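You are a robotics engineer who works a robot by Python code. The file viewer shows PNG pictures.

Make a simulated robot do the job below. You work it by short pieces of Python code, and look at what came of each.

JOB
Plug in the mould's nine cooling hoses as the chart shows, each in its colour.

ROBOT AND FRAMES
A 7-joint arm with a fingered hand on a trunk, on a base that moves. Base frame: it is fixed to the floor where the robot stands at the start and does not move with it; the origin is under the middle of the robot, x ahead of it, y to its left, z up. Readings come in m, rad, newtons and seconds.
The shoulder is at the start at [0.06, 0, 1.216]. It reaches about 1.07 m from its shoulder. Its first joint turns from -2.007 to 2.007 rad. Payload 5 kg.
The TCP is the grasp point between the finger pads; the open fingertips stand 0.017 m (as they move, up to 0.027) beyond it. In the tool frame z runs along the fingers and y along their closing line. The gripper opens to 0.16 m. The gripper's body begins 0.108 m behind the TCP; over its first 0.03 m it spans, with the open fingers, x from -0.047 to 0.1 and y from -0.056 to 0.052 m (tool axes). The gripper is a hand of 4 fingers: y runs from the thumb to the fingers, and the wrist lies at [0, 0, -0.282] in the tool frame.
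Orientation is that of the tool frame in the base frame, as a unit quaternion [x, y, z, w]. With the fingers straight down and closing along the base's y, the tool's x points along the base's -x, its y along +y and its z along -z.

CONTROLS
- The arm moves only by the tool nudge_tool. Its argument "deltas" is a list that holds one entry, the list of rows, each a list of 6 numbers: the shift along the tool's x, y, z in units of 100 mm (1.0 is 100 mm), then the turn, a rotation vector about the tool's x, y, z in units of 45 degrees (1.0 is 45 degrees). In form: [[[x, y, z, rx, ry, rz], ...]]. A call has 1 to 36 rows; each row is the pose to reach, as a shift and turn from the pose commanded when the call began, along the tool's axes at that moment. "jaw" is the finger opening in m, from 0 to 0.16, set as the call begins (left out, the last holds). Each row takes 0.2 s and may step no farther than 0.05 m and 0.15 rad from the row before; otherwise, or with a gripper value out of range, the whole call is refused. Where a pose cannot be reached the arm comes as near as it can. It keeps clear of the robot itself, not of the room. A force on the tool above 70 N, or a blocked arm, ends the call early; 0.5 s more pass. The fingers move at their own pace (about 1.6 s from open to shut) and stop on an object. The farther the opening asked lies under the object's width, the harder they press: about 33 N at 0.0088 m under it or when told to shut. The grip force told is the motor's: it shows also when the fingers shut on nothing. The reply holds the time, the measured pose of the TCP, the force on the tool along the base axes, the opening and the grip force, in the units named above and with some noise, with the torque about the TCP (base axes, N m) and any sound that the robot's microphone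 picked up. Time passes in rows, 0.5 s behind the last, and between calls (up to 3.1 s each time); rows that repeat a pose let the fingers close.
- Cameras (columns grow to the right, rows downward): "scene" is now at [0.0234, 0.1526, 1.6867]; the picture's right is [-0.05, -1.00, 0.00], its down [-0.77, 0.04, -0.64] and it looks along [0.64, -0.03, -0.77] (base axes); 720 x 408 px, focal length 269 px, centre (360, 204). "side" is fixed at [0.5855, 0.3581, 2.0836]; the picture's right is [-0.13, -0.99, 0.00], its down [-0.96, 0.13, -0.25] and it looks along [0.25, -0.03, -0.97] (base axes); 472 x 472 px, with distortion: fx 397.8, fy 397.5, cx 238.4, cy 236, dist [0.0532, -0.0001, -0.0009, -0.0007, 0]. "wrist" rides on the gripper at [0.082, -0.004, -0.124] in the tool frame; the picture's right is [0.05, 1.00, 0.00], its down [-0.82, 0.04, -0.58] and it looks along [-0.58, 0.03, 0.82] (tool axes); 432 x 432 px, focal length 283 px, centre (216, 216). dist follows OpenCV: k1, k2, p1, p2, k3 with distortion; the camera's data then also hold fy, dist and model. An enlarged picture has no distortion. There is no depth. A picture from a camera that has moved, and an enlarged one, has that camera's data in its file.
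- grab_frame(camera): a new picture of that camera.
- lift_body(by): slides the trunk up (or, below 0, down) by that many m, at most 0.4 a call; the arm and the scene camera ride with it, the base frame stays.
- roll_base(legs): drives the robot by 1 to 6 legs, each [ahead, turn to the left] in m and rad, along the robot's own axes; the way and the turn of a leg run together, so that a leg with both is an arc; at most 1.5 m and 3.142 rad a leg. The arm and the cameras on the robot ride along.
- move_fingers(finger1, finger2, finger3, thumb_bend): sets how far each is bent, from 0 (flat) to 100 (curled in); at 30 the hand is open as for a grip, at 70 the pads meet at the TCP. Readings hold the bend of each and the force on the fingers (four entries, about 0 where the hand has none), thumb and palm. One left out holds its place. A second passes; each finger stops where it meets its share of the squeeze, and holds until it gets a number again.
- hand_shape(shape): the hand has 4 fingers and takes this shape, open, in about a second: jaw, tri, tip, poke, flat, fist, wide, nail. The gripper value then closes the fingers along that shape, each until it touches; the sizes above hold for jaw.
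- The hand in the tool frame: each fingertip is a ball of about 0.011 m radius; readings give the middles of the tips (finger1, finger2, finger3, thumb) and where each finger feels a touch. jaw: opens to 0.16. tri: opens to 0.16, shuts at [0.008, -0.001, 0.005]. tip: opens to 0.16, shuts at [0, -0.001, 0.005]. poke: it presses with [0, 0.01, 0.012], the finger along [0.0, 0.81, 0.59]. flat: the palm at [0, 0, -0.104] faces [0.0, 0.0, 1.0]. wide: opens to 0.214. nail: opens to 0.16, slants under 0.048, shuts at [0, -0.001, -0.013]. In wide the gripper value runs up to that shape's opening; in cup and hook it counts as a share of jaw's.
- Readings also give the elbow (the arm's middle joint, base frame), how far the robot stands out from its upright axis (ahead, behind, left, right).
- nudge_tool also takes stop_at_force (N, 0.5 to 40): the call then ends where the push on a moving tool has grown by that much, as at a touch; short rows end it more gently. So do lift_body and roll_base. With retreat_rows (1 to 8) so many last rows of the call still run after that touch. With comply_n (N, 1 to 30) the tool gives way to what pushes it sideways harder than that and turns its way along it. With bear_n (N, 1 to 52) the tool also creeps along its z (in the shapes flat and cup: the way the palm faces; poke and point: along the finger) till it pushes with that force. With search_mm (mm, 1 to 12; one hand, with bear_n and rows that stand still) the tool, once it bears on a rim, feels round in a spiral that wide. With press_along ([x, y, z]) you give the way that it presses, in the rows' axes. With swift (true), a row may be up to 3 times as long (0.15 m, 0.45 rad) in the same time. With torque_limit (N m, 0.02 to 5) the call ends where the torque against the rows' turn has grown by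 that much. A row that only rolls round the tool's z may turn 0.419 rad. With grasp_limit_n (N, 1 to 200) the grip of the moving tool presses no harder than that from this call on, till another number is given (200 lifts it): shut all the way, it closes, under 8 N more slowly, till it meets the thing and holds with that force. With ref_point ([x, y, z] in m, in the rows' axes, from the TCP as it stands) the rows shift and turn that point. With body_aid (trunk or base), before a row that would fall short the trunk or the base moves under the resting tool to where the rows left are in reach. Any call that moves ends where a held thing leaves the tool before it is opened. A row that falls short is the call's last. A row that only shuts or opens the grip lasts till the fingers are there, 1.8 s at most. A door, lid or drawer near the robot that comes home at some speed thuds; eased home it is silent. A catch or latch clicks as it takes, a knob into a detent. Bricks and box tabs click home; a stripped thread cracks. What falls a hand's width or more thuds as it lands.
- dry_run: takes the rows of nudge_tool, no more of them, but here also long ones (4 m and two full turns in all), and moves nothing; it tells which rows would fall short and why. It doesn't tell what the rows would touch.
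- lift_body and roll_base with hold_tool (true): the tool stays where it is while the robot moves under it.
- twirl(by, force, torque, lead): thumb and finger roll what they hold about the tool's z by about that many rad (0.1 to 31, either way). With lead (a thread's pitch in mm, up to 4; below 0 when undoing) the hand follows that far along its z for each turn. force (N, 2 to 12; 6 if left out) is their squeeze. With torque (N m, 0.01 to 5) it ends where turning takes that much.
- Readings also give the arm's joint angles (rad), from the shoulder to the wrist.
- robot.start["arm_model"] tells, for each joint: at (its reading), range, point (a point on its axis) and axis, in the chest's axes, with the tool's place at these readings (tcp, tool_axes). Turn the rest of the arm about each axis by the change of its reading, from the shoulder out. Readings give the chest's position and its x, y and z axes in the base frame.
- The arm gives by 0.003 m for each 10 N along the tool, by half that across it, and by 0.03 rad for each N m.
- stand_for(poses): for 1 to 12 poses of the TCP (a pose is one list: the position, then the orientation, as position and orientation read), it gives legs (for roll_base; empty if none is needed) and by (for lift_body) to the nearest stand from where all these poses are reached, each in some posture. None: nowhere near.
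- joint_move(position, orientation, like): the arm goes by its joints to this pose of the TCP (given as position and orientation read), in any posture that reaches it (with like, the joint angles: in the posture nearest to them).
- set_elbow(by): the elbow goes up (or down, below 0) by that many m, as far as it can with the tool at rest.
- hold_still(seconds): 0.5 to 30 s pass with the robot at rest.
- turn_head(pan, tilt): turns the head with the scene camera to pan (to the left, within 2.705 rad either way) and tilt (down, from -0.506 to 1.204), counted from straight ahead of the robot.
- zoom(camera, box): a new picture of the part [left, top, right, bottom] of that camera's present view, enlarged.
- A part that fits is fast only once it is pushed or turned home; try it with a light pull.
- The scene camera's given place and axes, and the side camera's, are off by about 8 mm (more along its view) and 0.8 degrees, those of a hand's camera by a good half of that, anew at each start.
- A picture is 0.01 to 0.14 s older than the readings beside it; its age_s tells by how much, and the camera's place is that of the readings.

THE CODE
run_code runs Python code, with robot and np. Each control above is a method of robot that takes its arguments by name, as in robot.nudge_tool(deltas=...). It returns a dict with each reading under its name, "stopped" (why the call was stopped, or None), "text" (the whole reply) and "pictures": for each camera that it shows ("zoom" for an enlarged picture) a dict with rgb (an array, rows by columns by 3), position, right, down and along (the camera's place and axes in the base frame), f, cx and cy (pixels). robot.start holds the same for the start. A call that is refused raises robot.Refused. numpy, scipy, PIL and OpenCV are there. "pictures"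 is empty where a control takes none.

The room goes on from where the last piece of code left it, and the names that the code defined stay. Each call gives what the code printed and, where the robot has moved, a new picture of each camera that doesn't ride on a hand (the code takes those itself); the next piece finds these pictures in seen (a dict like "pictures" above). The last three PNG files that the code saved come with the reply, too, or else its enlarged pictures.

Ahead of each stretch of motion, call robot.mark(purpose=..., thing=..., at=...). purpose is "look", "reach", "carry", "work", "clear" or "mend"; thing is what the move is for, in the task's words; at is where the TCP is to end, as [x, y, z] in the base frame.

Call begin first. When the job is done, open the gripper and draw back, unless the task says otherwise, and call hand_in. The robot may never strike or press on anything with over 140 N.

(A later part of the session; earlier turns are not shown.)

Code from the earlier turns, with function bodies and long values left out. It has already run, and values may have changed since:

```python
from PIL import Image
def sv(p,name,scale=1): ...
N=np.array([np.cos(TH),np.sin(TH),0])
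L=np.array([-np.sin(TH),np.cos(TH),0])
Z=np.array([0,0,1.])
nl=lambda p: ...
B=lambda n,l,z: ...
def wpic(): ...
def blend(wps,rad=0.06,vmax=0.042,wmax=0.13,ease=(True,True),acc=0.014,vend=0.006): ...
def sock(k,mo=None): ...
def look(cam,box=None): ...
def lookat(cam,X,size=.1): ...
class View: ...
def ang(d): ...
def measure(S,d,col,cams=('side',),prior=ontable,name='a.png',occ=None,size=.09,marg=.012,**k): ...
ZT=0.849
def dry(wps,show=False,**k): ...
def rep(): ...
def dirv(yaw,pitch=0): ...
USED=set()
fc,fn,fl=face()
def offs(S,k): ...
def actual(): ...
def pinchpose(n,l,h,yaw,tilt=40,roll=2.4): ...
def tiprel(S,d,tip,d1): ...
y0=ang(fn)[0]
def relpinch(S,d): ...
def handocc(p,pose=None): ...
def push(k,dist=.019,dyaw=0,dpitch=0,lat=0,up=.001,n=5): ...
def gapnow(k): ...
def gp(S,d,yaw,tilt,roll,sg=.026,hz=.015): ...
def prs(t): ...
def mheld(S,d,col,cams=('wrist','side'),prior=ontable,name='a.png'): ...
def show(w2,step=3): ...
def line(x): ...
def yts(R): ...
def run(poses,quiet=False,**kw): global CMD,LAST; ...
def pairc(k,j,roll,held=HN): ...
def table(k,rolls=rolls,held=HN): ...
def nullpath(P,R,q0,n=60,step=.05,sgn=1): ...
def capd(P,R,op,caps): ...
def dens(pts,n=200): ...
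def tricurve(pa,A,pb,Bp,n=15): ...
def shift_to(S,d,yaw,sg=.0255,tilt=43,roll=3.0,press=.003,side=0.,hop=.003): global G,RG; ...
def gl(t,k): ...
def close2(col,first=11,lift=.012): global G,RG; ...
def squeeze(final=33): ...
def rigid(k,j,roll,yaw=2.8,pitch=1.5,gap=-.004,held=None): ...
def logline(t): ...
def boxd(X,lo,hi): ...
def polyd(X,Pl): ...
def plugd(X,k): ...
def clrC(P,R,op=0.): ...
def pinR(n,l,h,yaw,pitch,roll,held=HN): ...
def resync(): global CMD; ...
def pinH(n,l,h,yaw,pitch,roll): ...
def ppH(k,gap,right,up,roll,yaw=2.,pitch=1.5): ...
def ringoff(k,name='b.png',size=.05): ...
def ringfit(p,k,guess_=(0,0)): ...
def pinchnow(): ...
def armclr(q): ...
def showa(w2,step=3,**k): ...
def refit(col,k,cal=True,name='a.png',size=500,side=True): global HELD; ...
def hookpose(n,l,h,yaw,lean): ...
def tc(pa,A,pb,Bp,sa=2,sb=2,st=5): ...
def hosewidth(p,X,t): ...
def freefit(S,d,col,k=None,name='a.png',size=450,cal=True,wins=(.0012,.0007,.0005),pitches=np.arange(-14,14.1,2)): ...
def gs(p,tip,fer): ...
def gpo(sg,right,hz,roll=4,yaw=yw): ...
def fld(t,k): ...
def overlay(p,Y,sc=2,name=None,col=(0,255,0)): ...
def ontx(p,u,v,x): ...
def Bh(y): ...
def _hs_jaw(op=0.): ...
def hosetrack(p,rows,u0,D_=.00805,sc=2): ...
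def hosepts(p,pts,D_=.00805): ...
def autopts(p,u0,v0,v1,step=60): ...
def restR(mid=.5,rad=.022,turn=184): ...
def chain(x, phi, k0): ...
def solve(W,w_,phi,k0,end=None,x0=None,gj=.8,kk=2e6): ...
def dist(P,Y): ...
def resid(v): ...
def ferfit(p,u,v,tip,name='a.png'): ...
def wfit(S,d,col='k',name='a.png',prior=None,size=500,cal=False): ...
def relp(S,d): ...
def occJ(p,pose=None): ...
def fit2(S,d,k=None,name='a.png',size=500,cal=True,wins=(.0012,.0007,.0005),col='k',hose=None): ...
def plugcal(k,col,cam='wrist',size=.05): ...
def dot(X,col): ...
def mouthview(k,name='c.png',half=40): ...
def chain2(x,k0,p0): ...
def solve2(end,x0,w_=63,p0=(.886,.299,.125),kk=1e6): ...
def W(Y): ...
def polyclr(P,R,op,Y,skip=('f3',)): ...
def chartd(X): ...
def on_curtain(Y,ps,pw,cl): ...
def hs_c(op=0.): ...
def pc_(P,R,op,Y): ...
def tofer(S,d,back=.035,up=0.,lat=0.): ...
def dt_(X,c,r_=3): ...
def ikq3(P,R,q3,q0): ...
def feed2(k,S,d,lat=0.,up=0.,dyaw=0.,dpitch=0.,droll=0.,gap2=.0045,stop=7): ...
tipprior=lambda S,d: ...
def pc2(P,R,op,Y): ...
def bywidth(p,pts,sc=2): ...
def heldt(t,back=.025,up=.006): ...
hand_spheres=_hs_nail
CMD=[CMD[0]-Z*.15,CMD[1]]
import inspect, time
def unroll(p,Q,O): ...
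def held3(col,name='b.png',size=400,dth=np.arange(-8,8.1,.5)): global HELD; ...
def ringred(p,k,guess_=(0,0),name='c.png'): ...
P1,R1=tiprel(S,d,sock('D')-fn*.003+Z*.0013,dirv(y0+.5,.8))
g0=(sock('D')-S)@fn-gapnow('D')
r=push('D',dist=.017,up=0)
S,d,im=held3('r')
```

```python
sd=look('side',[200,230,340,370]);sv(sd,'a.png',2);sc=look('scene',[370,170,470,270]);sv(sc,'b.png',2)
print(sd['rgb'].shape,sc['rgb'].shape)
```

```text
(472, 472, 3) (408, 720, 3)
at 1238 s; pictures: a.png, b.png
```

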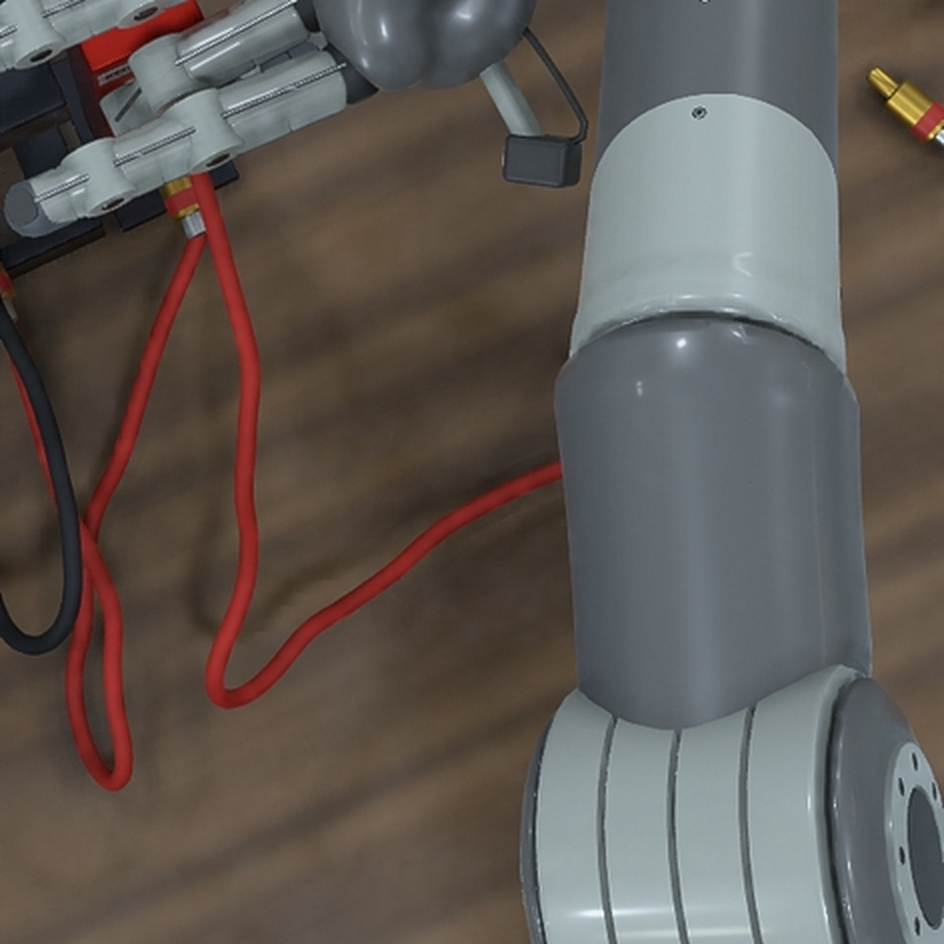

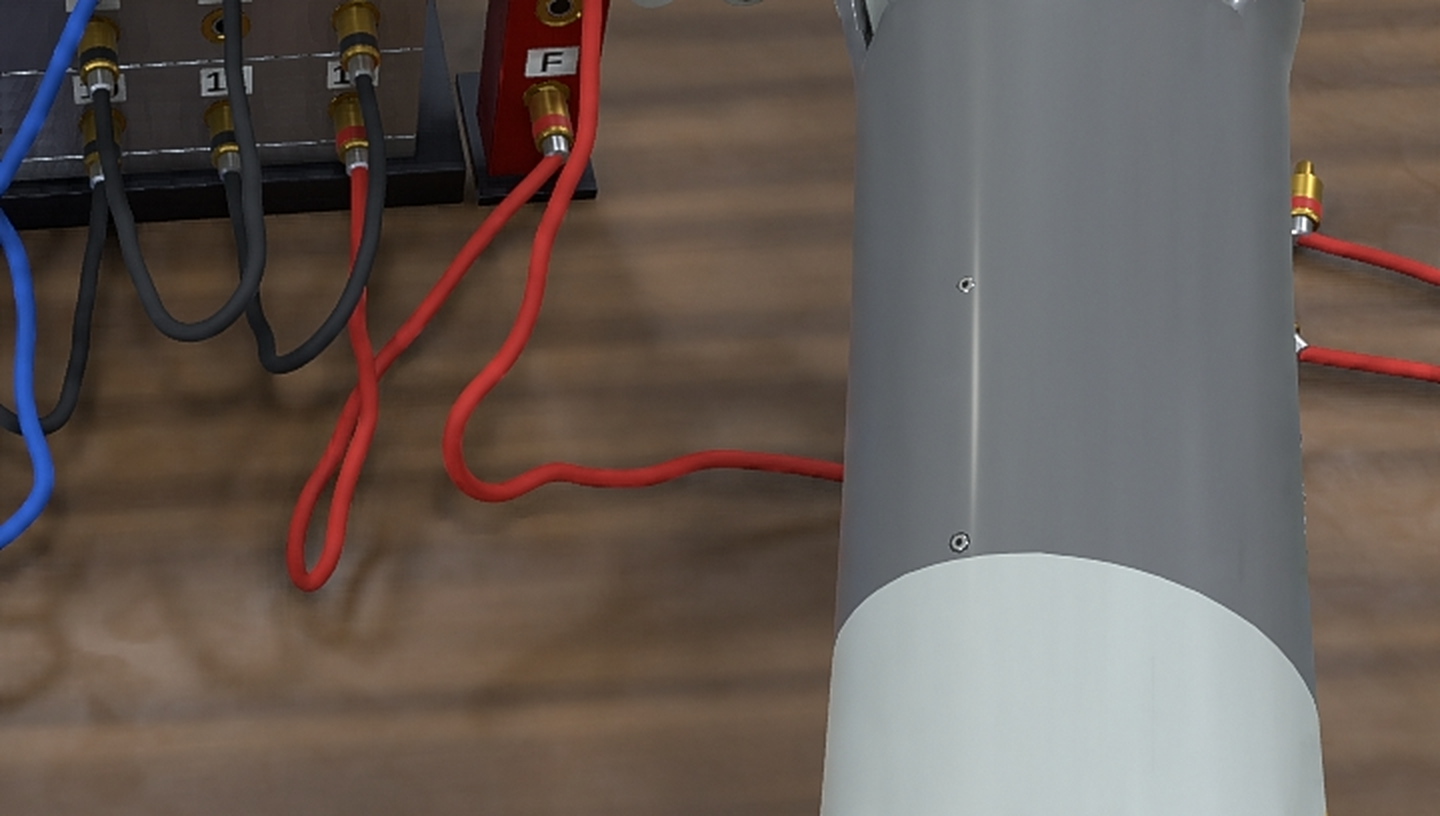

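```python
A_=[(200,175),(222,260),(250,370),(246,480),(246,550),(228,630),(215,680),(230,700),(262,682),(310,625),(380,582),(445,530),(500,495),(560,468)]
B_=[(592,10),(588,130),(548,230),(532,300),(505,360),(465,405),(453,450),(470,485),(500,493),(555,472),(630,476),(715,459),(780,463),(843,472)]
Yr3=tc(sd,A_,sc,B_,st=4);print(np.linalg.norm(np.diff(Yr3,axis=0),axis=1).sum(),Yr3[-1])
```

```text
[[0.8891 0.0802 0.1552 2.1151]
 [0.858  0.0886 0.1854 0.3983]
 [0.8298 0.0931 0.2018 0.195 ]
 [0.8111 0.0963 0.1591 0.0297]
 [0.7875 0.1074 0.1638 0.0067]
 [0.766  0.1192 0.1551 0.0673]
 [0.746  0.1292 0.1148 0.137 ]
 [0.7255 0.1445 0.113  0.181 ]
 [0.7074 0.1621 0.0863 0.0191]
 [0.6986 0.1442 0.0644 0.3008]
 [0.7099 0.1193 0.0588 0.0653]
 [0.7137 0.0923 0.0502 0.1783]
 [0.7178 0.0638 0.0439 0.3337]
 [0.724  0.0362 0.0405 0.1538]
 [0.7265 0.0066 0.0284 0.4791]]
0.5126459740440492 [ 0.7258 -0.0159  0.021 ]
at 1238 s; pictures: none, as the robot has not moved
```

```python
P0,R0=CMD[0].copy(),CMD[1].copy();Pu=P0-fn*.0145
out=(Pu-fn*.004-R0[:,2]*.045,R0)
wps=[(Pu-fn*.001-R0[:,2]*.004,R0),out,pinchpose(.81,-.03,.20,12,20,30),pinchpose(.725,-.105,.12,25,38,4)]
tmp=CMD;CMD=[Pu,R0];showa(wps);poses=blend([tuple(CMD)]+wps,rad=[.003,.03,.06]);CMD=tmp
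robot.mark(purpose='clear',thing='red plug in D',at=out[0].tolist());USED.add('D')
r=run([(P0-fn*.007,R0),(Pu,R0),(Pu,R0),(Pu,R0)]+poses[:3],jaw=.028)
if not r['stopped']:
    robot.mark(purpose='reach',thing='second red hose, free plug',at=poses[-1][0].tolist())
    r=run(poses[3:])
w=wpic();sv(w,'a.png',2)
```

```text
[0.901 0.07  0.195] [ 0.17  1.19 -0.51  0.91 -1.08 -2.21  1.64  0.  ] (0.435, array([0.59, 0.05, 1.33])) (500, 'f1')
[0.861 0.011 0.208] [ 0.09  1.06 -0.72  1.18 -1.13 -2.13  1.31  0.  ] (0.434, array([0.57, 0.08, 1.38])) (525, 'f1')
[ 0.795 -0.043  0.185] [-0.11  1.   -1.03  1.62 -1.11 -1.9   0.68  0.  ] (0.419, array([0.56, 0.14, 1.41])) (509, 'f1')
[ 0.742 -0.09   0.136] [-0.14  1.07 -1.13  1.9  -0.92 -1.81  0.07  0.  ] (0.413, array([0.57, 0.15, 1.39])) (501, 'f1')
[ 0.725 -0.105  0.12 ] [-0.12  1.1  -1.12  1.97 -0.83 -1.81 -0.11  0.  ] (0.413, array([0.58, 0.14, 1.38])) (504, 'f1')
12 every row is in reach
t 1239.7 nl [0.8827 0.0414 1.0549] err [-1.54   -0.2466  0.6266] F [ 1.  -0.2 -0.5] T [0.02 0.02 0.  ] gap 0.0281 grip 0.0 q [ 0.17  1.12 -0.6   1.01 -1.08 -2.23  1.54]  
t 1241.9 nl [ 0.7264 -0.1006  0.9588] err [-4.4878 -1.7874 -0.2453] F [ 0.3  0.1 -0.2] T [-0.03 -0.02 -0.05] gap 0.0279 grip 0.2 q [-0.13  1.14 -1.15  1.97 -0.78 -1.87 -0.09]
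at 1242 s; pictures: scene, side, a.png
```

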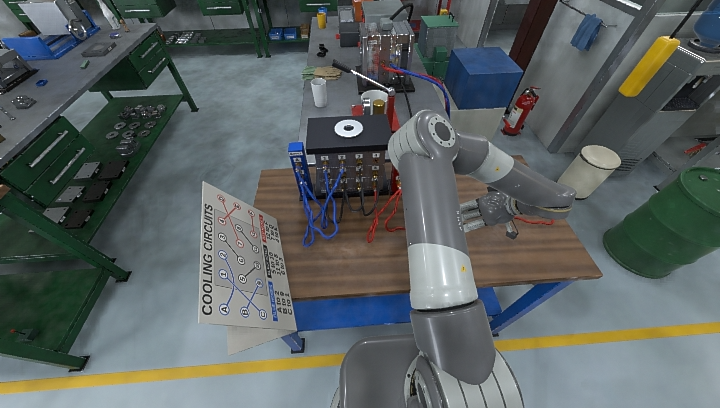

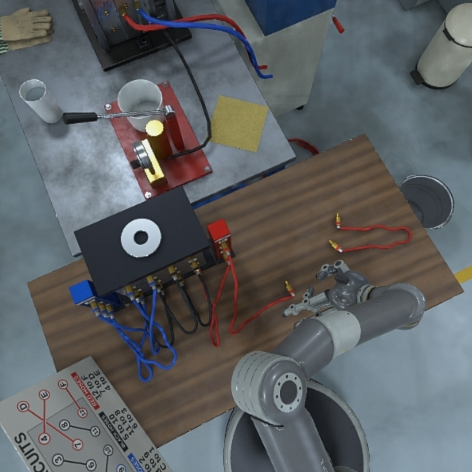

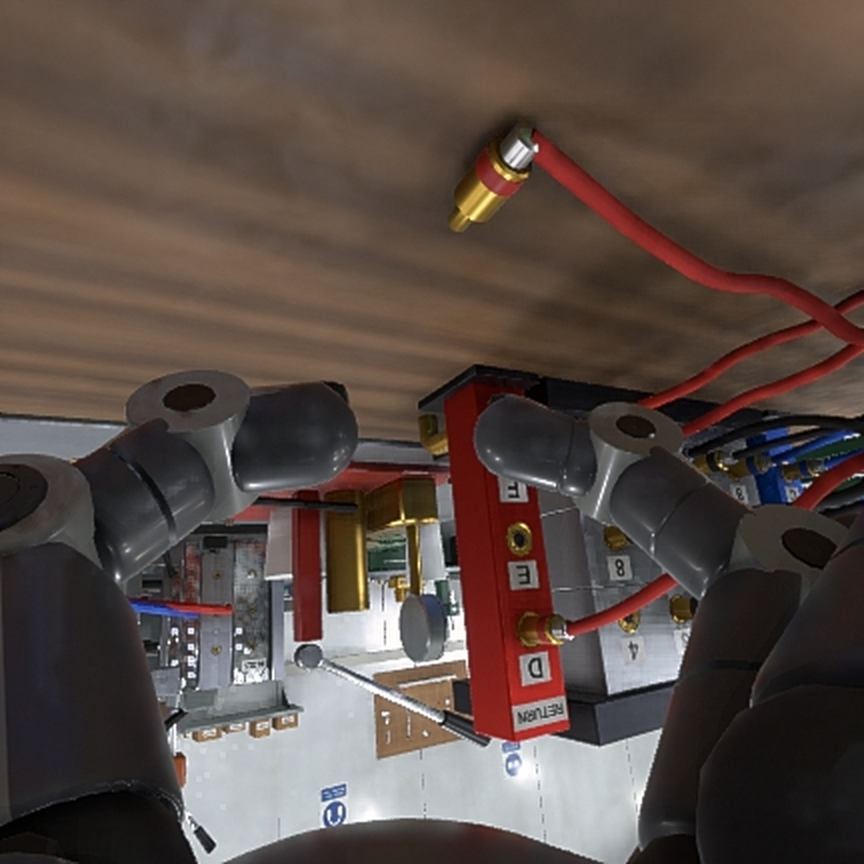

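```python
S,d=gs(w,(458/2,225/2),(522/2,135/2));print(nl(S),ang(d))
S,d,im=measure(S,d,'r',cams=('side','wrist'),name='a.png')
sd=look('side',[215,250,335,370]);sv(sd,'b.png',2)
G_,R_=gp(S,d,ang(d)[0],43,3);nm,H=hand_spheres(.014);X=G_+H[:,:3]@R_.T
y_=np.cross(Z,d)
for n_,x,h in zip(nm,X,H):
    if x[2]-h[3]-ZT<.03: print(n_,np.round([(x-S)@d*1e3,(x-S)@y_*1e3,(x[2]-ZT)*1e3,h[3]*1e3],0))
```

```text
[ 0.7569 -0.0547  0.8579] (6.3, 0.0)
plug [ 0.7576 -0.051   0.8587] (2.4, -0.8) 684
f2 [-26.  29.  16.  11.]
f2 [-27.  33.  18.  11.]
f2 [-28.  37.  19.  11.]
f2 [-29.  41.  20.  11.]
f2 [-30.  45.  21.  11.]
f2 [-31.  49.  22.  11.]
f2 [-31.  53.  23.  11.]
f2 [-31.  53.  23.  11.]
f2 [-35.  55.  27.  11.]
f2 [-38.  56.  30.  11.]
f2 [-41.  58.  34.  11.]
f2 [-44.  60.  37.  12.]
f2 [-47.  61.  40.  12.]
th [-25. -31.  13.  12.]
th [-26. -35.  13.  13.]
th [-27. -39.  14.  13.]
th [-28. -44.  15.  13.]
th [-29. -48.  16.  13.]
th [-30. -52.  16.  14.]
th [-30. -52.  16.  14.]
th [-32. -54.  19.  14.]
th [-35. -57.  22.  14.]
th [-38. -59.  25.  14.]
th [-41. -62.  27.  15.]
th [-44. -64.  30.  15.]
th [-46. -67.  33.  15.]
th [-49. -69.  36.  16.]
th [-52. -72.  39.  16.]
th [-52. -72.  39.  16.]
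th [-55. -70.  42.  16.]
th [-58. -68.  45.  17.]
f1 [-87.  75.  40.  12.]
f1 [-85.  78.  38.  12.]
f1 [-83.  82.  36.  12.]
f1 [-81.  86.  34.  12.]
f1 [-78.  90.  31.  12.]
f1 [-76.  93.  29.  12.]
f1 [-74.  97.  27.  12.]
f1 [-71. 101.  25.  12.]
f1 [-69. 104.  22.  12.]
f1 [-67. 108.  20.  12.]
f1 [-64. 112.  18.  12.]
f1 [-62. 116.  15.  12.]
f1 [-60. 119.  13.  12.]
f1 [-57. 123.  11.  12.]
f1 [-55. 127.   9.  12.]
cam [-162.  -10.   40.   27.]
cam [-159.  -10.   44.   27.]
cam [-157.  -10.   48.   27.]
cam [-155.  -10.   52.   27.]
cam [-152.  -10.   57.   27.]
at 1242 s; pictures: a.png, b.png
```

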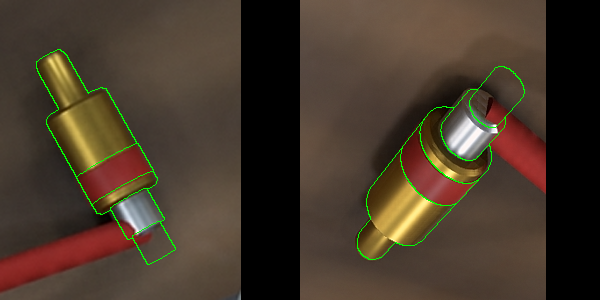

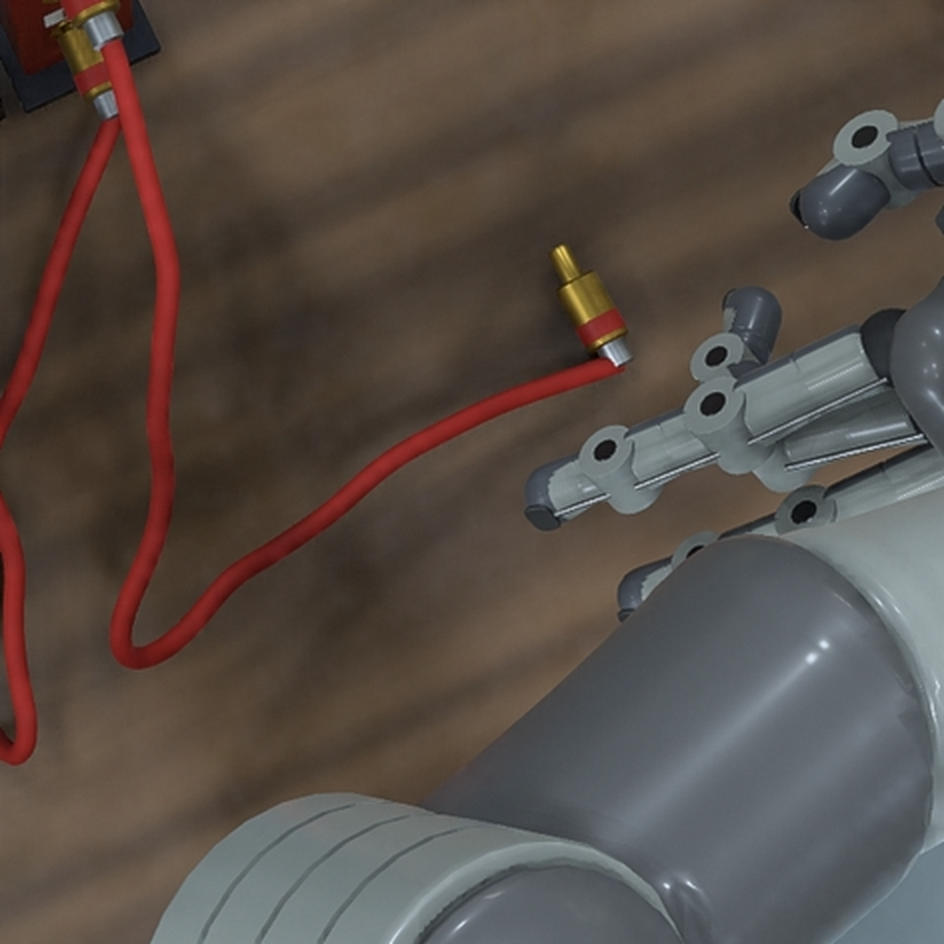

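```python
A_=[(618,368),(560,382),(500,404),(440,433),(385,463),(345,500),(295,538),(245,568),(205,610),(170,648),(140,660)]
B_=[(535,143),(570,175),(610,208),(660,245),(705,275),(740,286),(775,289),(810,305),(840,328),(862,343)]
sd=look('side',[215,250,335,370]);w=wpic()
Yh=tc(sd,A_[:7],w,B_,st=2)
Yh=Yh[1:];XH=np.array([B(y[0],y[1],ZT+y[2]) for y in Yh])
for yaw in (2,-4,-8,-12,-16):
  for sg in (.026,.024,.022):
    G_,R_=gp(S,d,yaw,43,3,sg=sg,hz=.0162);nm,H=hand_spheres(.006);X=G_+H[:,:3]@R_.T
    dd=polyd(X,XH)-H[:,3]-.004;o={}
    for f_ in ('f1','f2','f3'): o[f_]=round(float(dd[nm==f_].min())*1e3,1)
    print(yaw,sg,o)
```

```text
[[ 0.719  -0.0493  0.0166  0.0789]
 [ 0.7203 -0.0446  0.0167  0.0692]
 [ 0.7213 -0.0397  0.0174  0.0234]
 [ 0.7223 -0.0348  0.0182  0.023 ]
 [ 0.7232 -0.0298  0.0192  0.0721]
 [ 0.724  -0.025   0.0198  0.1029]
 [ 0.7246 -0.02    0.021   0.05  ]
 [ 0.7251 -0.015   0.0223  0.0109]
 [ 0.7255 -0.0099  0.0237  0.0757]
 [ 0.7259 -0.005   0.0247  0.1258]
 [ 0.7261  0.      0.0263  0.1062]
 [ 0.7261  0.005   0.028   0.1269]
 [ 0.7259  0.0102  0.0303  0.0747]
 [ 0.7259  0.0152  0.0323  0.0057]
 [ 0.7257  0.0202  0.0343  0.0012]
 [ 0.7257  0.0251  0.0358  0.1197]
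 [ 0.7257  0.0301  0.0373  0.0328]
 [ 0.7256  0.035   0.0382  0.0569]
 [ 0.7255  0.0399  0.0391  0.0439]
 [ 0.7253  0.0446  0.0394  0.1696]
 [ 0.7246  0.0493  0.04    0.0609]
 [ 0.7236  0.0539  0.0405  0.0421]
 [ 0.7224  0.0585  0.0407  0.082 ]
 [ 0.721   0.063   0.0407  0.1648]
 [ 0.7193  0.0675  0.041   0.1184]
 [ 0.7179  0.072   0.0414  0.1278]
 [ 0.7165  0.0766  0.0426  0.0988]
 [ 0.7153  0.0812  0.0443  0.1347]
 [ 0.7144  0.0859  0.0463  0.1167]
 [ 0.7139  0.0908  0.0485  0.0734]]
2 0.026 {'f1': 21.0, 'f2': -13.8, 'f3': 6.0}
2 0.024 {'f1': 19.7, 'f2': -13.2, 'f3': 7.2}
2 0.022 {'f1': 18.5, 'f2': -12.7, 'f3': 8.3}
-4 0.026 {'f1': 13.2, 'f2': -12.8, 'f3': 12.6}
-4 0.024 {'f1': 12.0, 'f2': -11.3, 'f3': 14.0}
-4 0.022 {'f1': 10.9, 'f2': -10.3, 'f3': 15.2}
-8 0.026 {'f1': 8.5, 'f2': -10.6, 'f3': 17.0}
-8 0.024 {'f1': 7.4, 'f2': -9.5, 'f3': 18.3}
-8 0.022 {'f1': 6.4, 'f2': -8.3, 'f3': 19.5}
-12 0.026 {'f1': 4.2, 'f2': -8.5, 'f3': 21.3}
-12 0.024 {'f1': 3.3, 'f2': -7.4, 'f3': 22.5}
-12 0.022 {'f1': 2.2, 'f2': -5.9, 'f3': 23.7}
-16 0.026 {'f1': 0.3, 'f2': -6.1, 'f3': 25.2}
-16 0.024 {'f1': -0.8, 'f2': -4.8, 'f3': 26.4}
-16 0.022 {'f1': -1.8, 'f2': -3.7, 'f3': 27.6}
at 1242 s; pictures: 5193_zoom.png
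```

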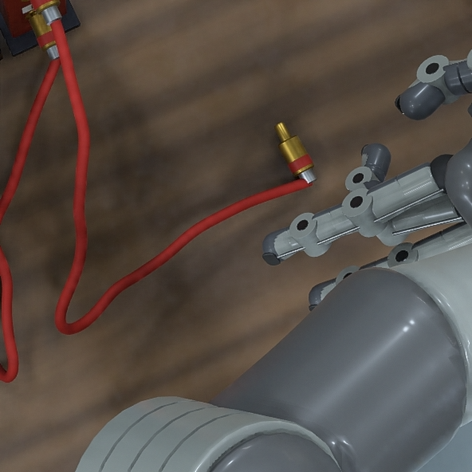

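```python
S,d,im=measure(S+Z*.001,dirv(2.4,-8),'r',cams=('side','wrist'),name='a.png',prior=lambda S,d:0.)
```

```text
plug [ 0.7576 -0.0511  0.8587] (2.4, -1.0) 794
at 1242 s; pictures: a.png
```

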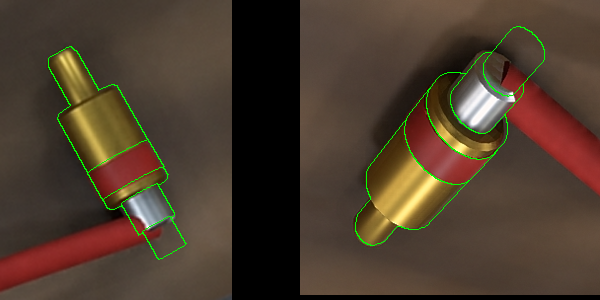

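```python
G_,R_=gp(S,d,-4,44,3.5,sg=.0225,hz=.0162);ap=dirv(-4,0)*.62-Z*.785
wps=[(G_-ap*.06,R_),(G_-ap*.009,R_)]
showa(wps)
robot.mark(purpose='reach',thing='second red hose, free plug',at=G_.tolist())
r=run(dry(wps,vmax=.025,rad=.03));rep()
w=lookat('wrist',S-d*.018,.09);sv(w,'b.png',1.5)
S,d,im=measure(S,d,'r',cams=('wrist',),occ=lambda p:handocc(p,actual()),size=.08,name='a.png');relpinch(S,d)
```

```text
[ 0.723 -0.101  0.116] [-0.16  1.14 -1.15  2.01 -0.75 -1.84 -0.09  0.  ] (0.409, array([0.58, 0.15, 1.37])) (497, 'f1')
[ 0.707 -0.069  0.083] [-0.29  1.13 -1.07  2.26 -0.5  -1.67 -0.15  0.  ] (0.398, array([0.58, 0.2 , 1.37])) (447, 'f1')
[ 0.722 -0.051  0.032] [-0.34  1.19 -0.92  2.29 -0.26 -1.53 -0.17  0.  ] (0.384, array([0.58, 0.22, 1.34])) (427, 'f1')
[ 0.73  -0.052  0.023] [-0.33  1.21 -0.9   2.26 -0.24 -1.52 -0.17  0.  ] (0.382, array([0.59, 0.22, 1.33])) (429, 'f1')
8 every row is in reach
t 1243.9 nl [ 0.7378 -0.0495  0.8641] err [-0.8528 -0.3009  0.9339] F [-0.1  0.9  0. ] T [0.03 0.02 0.  ] gap 0.0279 grip 0.2 q [-0.33  1.21 -0.91  2.26 -0.26 -1.52 -0.17]  
 pinch z 0.8740 ff [0.1, 0.1, 0.0, 0.1, 0.0, 0.0] touch None tips [[29.4, 124.6, -15.7], [0.6, 24.5, -10.9], [-29.8, 125.3, -15.5], [0.6, -27.3, -14.1]]
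plug [ 0.7697 -0.0566  0.8562] (-9.6, -4.5) 293
pinch back 43.4 left -1.7 up 14.4 | tilt 47.1 yaw -8.5
at 1244 s; pictures: scene, side, b.png, a.png
```

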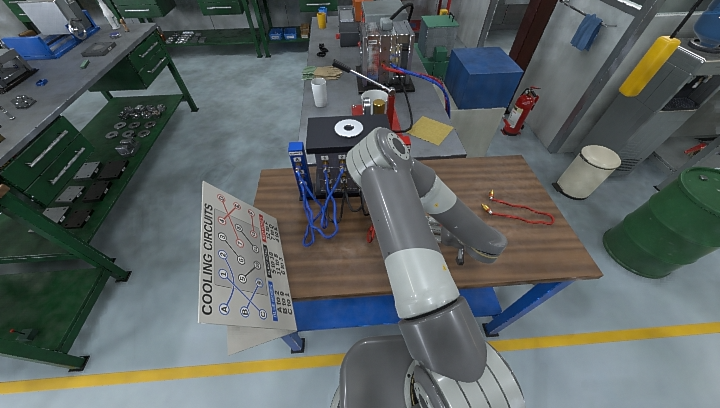

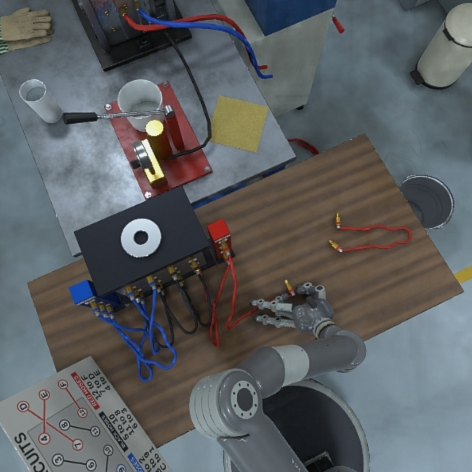

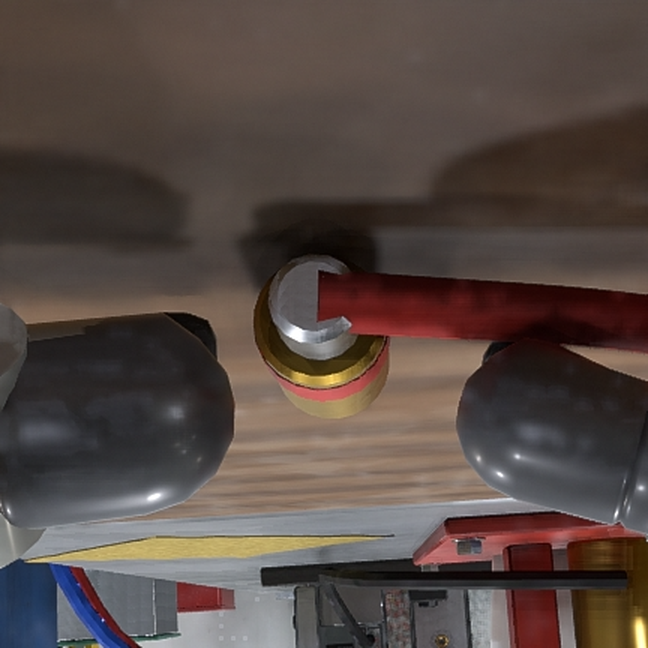

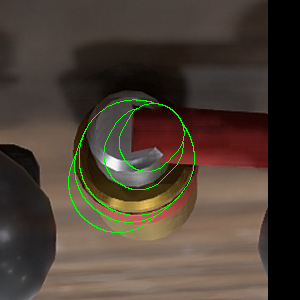

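```python
S,d=B(.7576,-.051,.858),dirv(2.4,0)
sv(lookat('side',S-d*.02+L*.02,.2),'b.png',2)
S,d,im=measure(S,d,'r',cams=('side',),occ=lambda p:handocc(p,actual()),name='a.png');relpinch(S,d)
w=lookat('wrist',S-d*.018,.07);v=View(w,'r',S,d);Image.fromarray(v.show(S,d,size=500)).save('c.png')
```

```text
plug [ 0.7606 -0.0518  0.8587] (2.1, 2.8) 171
pinch back 31.9 left 1.8 up 16.8 | tilt 41.5 yaw 3.9
at 1244 s; pictures: b.png, a.png, c.png
```

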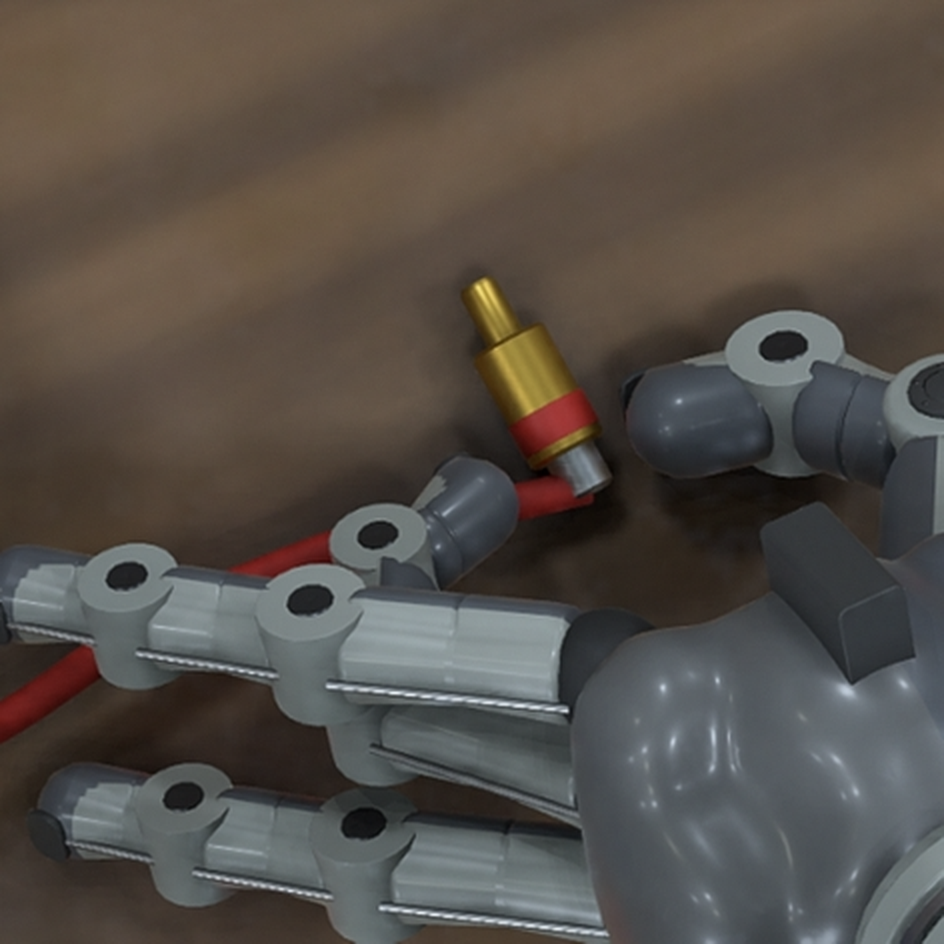

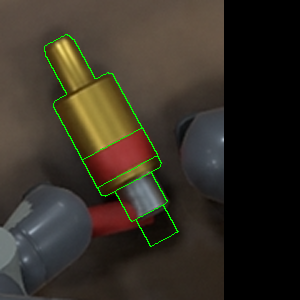

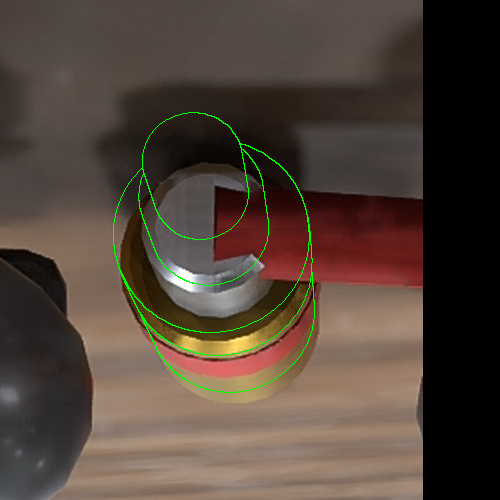

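```python
S=S+L*.0005;d=dirv(2.1,0)
r=shift_to(S,d,-4.5,sg=.0245,tilt=44,roll=3.5,press=.003,hop=.007);print(r['force'])
sv(lookat('side',S-d*.02+L*.02,.14),'b.png',1.5)
S,d,im=measure(S,d,'r',cams=('side',),occ=lambda p:handocc(p,actual()),name='a.png');relpinch(S,d)
w=lookat('wrist',S-d*.018,.07);sv(w,'c.png',1.5)
```

```text
t 1246.0 nl [ 0.7444 -0.0516  0.857 ] err [-2.5052 -1.7977  3.8989] F [-0.1  0.6  6. ] T [ 0.15  0.05 -0.02] gap 0.0286 grip 0.1 q [-0.33  1.23 -0.9   2.23 -0.24 -1.51 -0.16]  
 pinch z 0.8651 ff [0.5, 0.1, 0.1, 0.0, 0.7, 0.0] touch [[0.0366, 0.1238, -0.0071], None, None, [0.0074, -0.0279, -0.0013]] tips [[29.4, 124.6, -15.7], [0.3, 24.9, -12.5], [-29.8, 125.3, -15.5], [0.6, -27.3, -14.1]]
[-0.3, 0.5, 6.0]
plug [ 0.765  -0.0529  0.8606] (0.8, 11.3) 186
pinch back 27.9 left 0.8 up 10.5 | tilt 33.1 yaw 4.1
at 1246 s; pictures: scene, side, b.png, a.png, c.png
```

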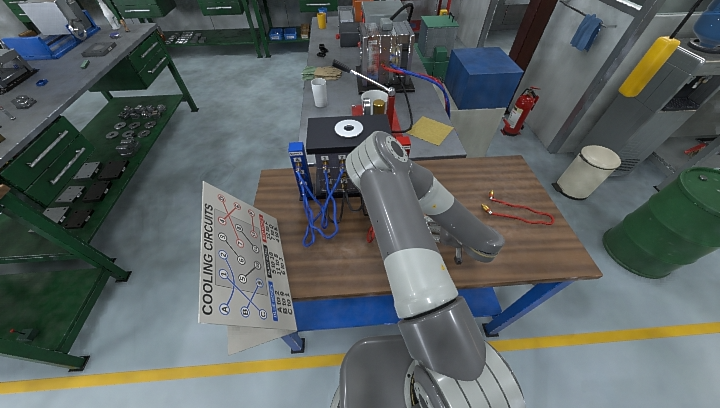

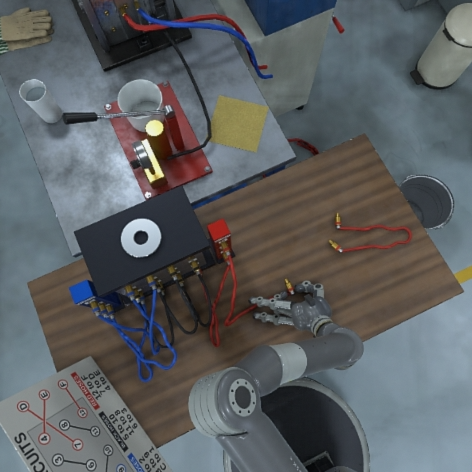

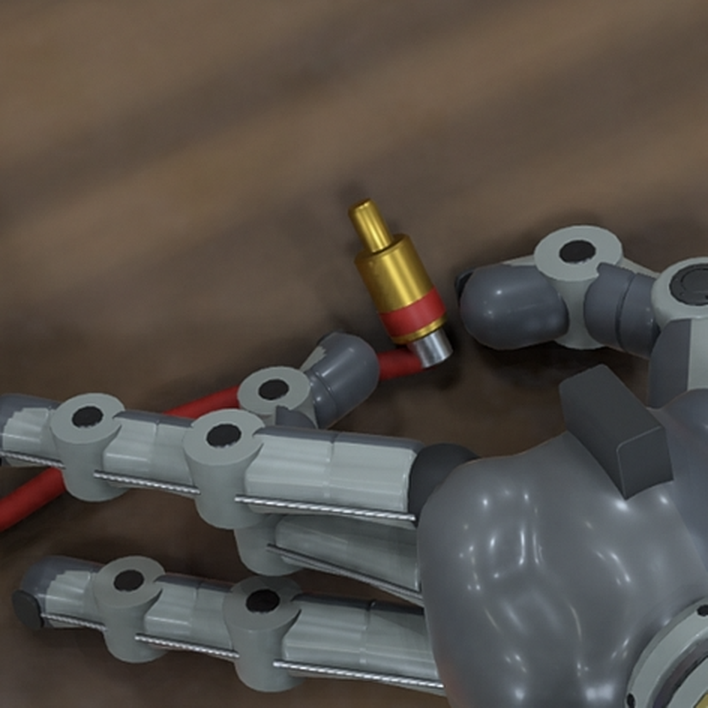

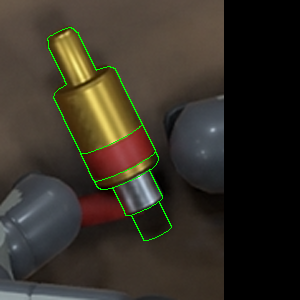

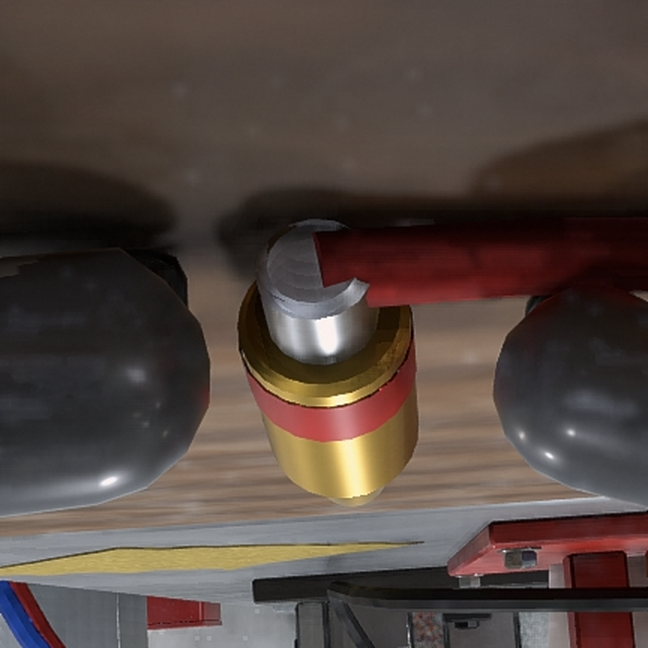

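```python
S=B(.7625,-.0525,.858);d=dirv(1,0)
robot.mark(purpose='mend',thing='second red hose, free plug',at=gp(S,d,-12,44,3.5,sg=.022,hz=.0162)[0].tolist())
Pc,Rc=CMD
ps=[(Pc+Z*.006,Rc),(Pc+Z*.014,Rc),gp(S,d,-8,44,3.5,sg=.02,hz=.03),gp(S,d,-12,44,3.5,sg=.014,hz=.028),gp(S,d,-12,44,3.5,sg=.013,hz=.022),gp(S,d,-12,44,3.5,sg=.015,hz=.0185),gp(S,d,-12,44,3.5,sg=.019,hz=.018)]
r=run(ps);rep()
sv(lookat('side',S-d*.02+L*.02,.14),'b.png',1.5)
S,d,im=measure(S,d,'r',cams=('side',),occ=lambda p:handocc(p,actual()),name='a.png');relpinch(S,d)
w=lookat('wrist',S-d*.018,.07);sv(w,'c.png',1.5)
```

```text
t 1248.3 nl [ 0.751  -0.052   0.8599] err [-1.897  -0.2612  1.9989] F [-0.1  0.7  1.5] T [-0.01  0.03 -0.01] gap 0.0284 grip 0.0 q [-0.4   1.22 -0.9   2.26 -0.19 -1.38 -0.12]  
 pinch z 0.8686 ff [0.1, 0.1, 0.1, 0.1, 0.1, 0.1] touch None tips [[29.4, 124.6, -15.7], [0.3, 24.9, -12.5], [-29.8, 125.3, -15.5], [0.6, -27.3, -14.1]]
plug [ 0.7767 -0.0538  0.8603] (1.1, 10.6) 185
pinch back 33.6 left 2.2 up 14.8 | tilt 33.7 yaw 11.3
at 1249 s; pictures: scene, side, b.png, a.png, c.png
```

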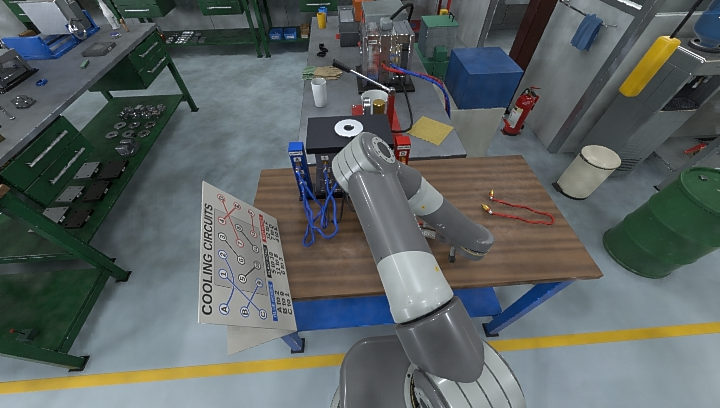

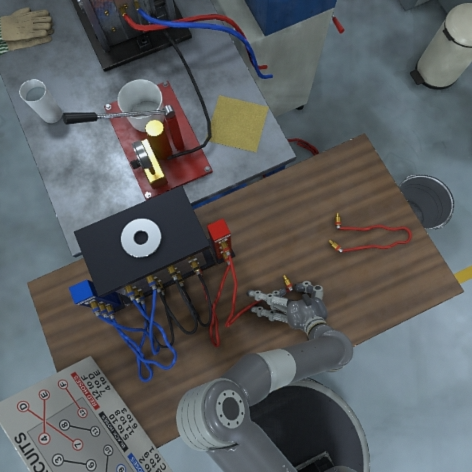

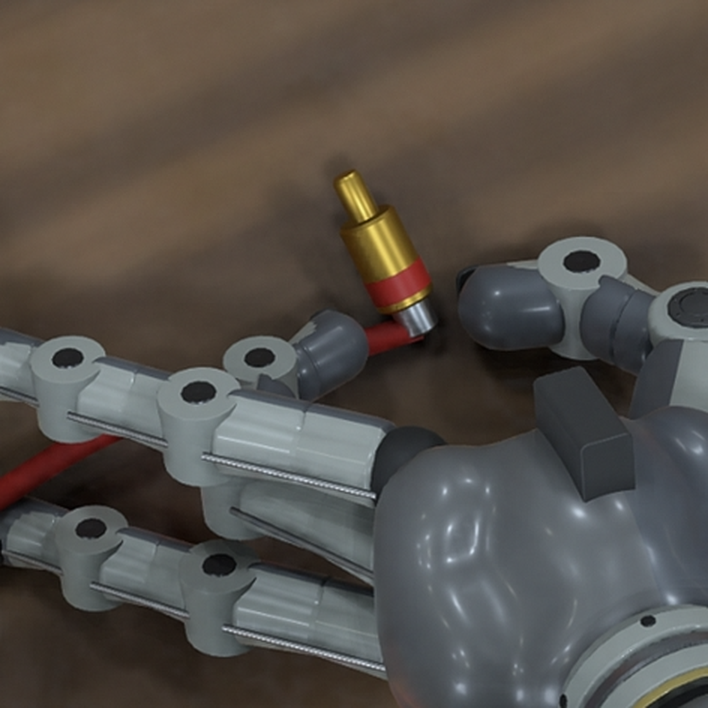

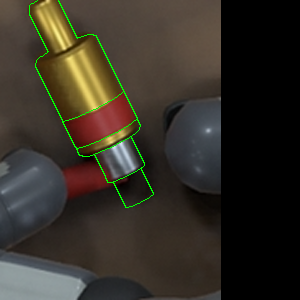

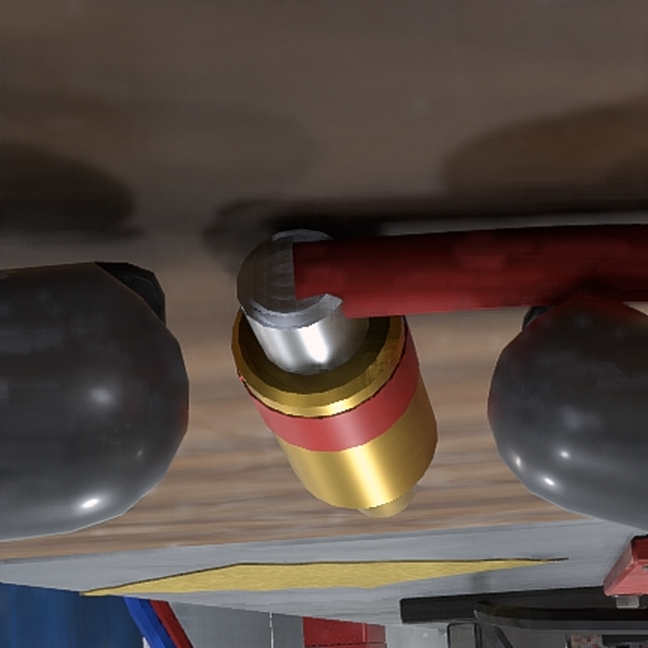

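```python
Pc,Rc=CMD;S=B(.772,-.054,.858);d=dirv(1,0)
wps=[(Pc+Z*.03-N*.004,Rc),gp(S,d,-16,44,3.5,sg=.02,hz=.068),gp(S,d,-30,44,3.5,sg=.013,hz=.066)]
showa(wps)
r=run(dry(wps,vmax=.025,rad=.02),jaw=.034)
sv(lookat('side',S-d*.02+L*.04,.25),'b.png',1.5)
S,d,im=measure(S,d,'r',cams=('side',),occ=lambda p:handocc(p,actual()),name='a.png');relpinch(S,d)
sv(wpic(),'c.png',1.5)
```

```text
[ 0.742 -0.053  0.029] [-0.41  1.2  -0.92  2.27 -0.21 -1.37 -0.11  0.  ] (0.368, array([0.58, 0.25, 1.34])) (436, 'f1')
[ 0.756 -0.054  0.067] [-0.56  1.12 -0.99  2.3  -0.27 -1.1   0.01  0.  ] (0.352, array([0.55, 0.3 , 1.37])) (454, 'f1')
[ 0.759 -0.054  0.066] [-0.61  1.12 -0.99  2.29 -0.25 -0.97  0.05  0.  ] (0.341, array([0.54, 0.31, 1.37])) (461, 'f1')
6 every row is in reach
t 1250.9 nl [ 0.7664 -0.057   0.907 ] err [-1.8639 -0.9214  1.0989] F [-0.6  0.5  0.2] T [ 0.02  0.03 -0.02] gap 0.0353 grip 0.1 q [-0.6   1.11 -0.98  2.3  -0.24 -0.98  0.04]  
plug [ 0.7911 -0.0269  0.858 ] (-14.6, 0.0) 0
pinch back 26.3 left -34.8 up 57.9 | tilt 44.1 yaw 12.7
at 1251 s; pictures: scene, side, b.png, a.png, c.png
```

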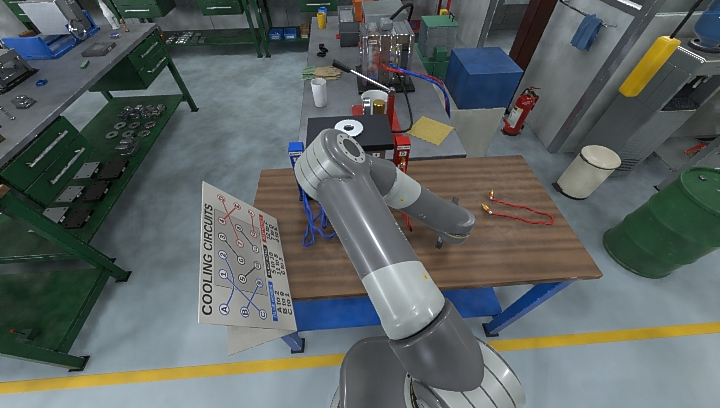

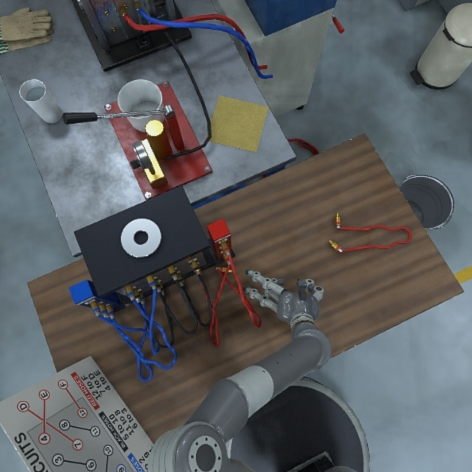

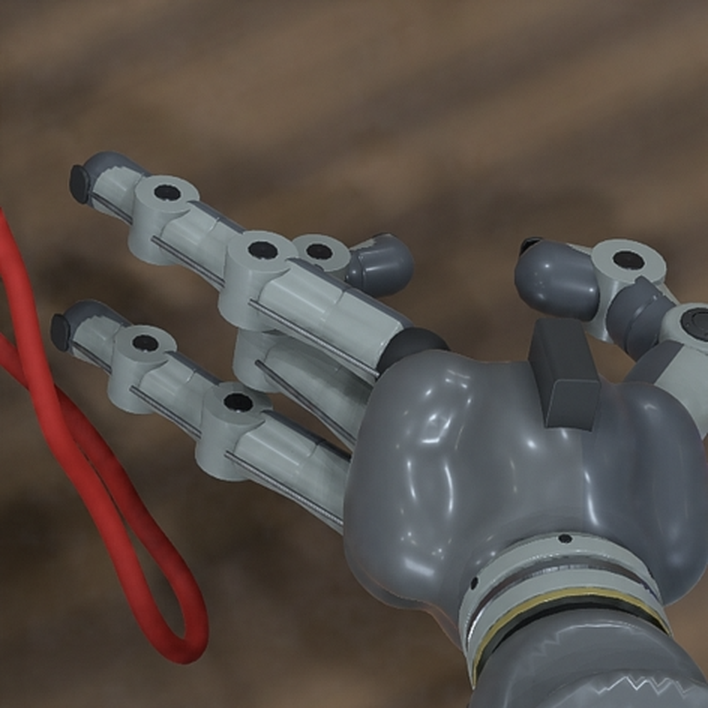

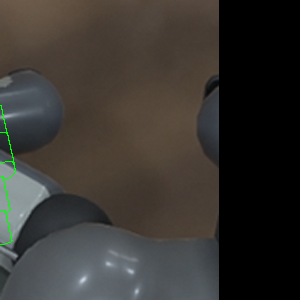

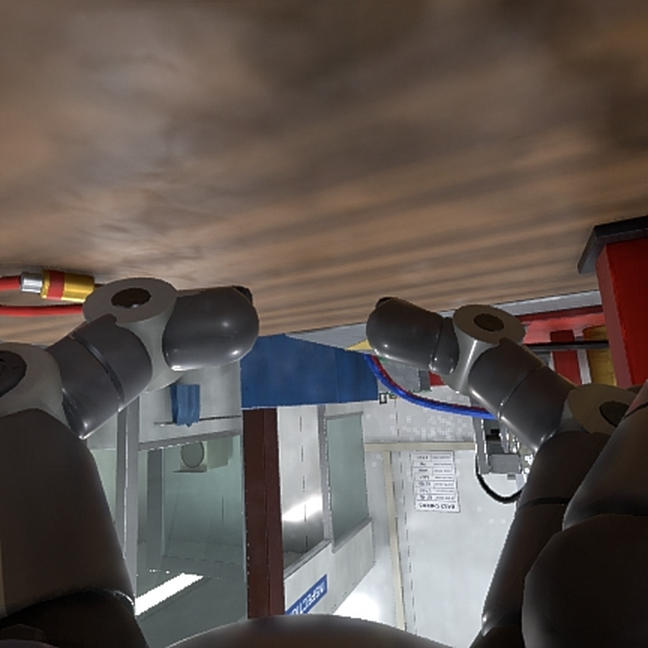

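```python
sd=look('side',[180,230,300,350]);sv(sd,'a.png',2);sc=look('scene',[350,150,450,250]);sv(sc,'b.png',1.3);print(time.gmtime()[3:5])
```

```text
(14, 2)
at 1251 s; pictures: a.png, b.png
```

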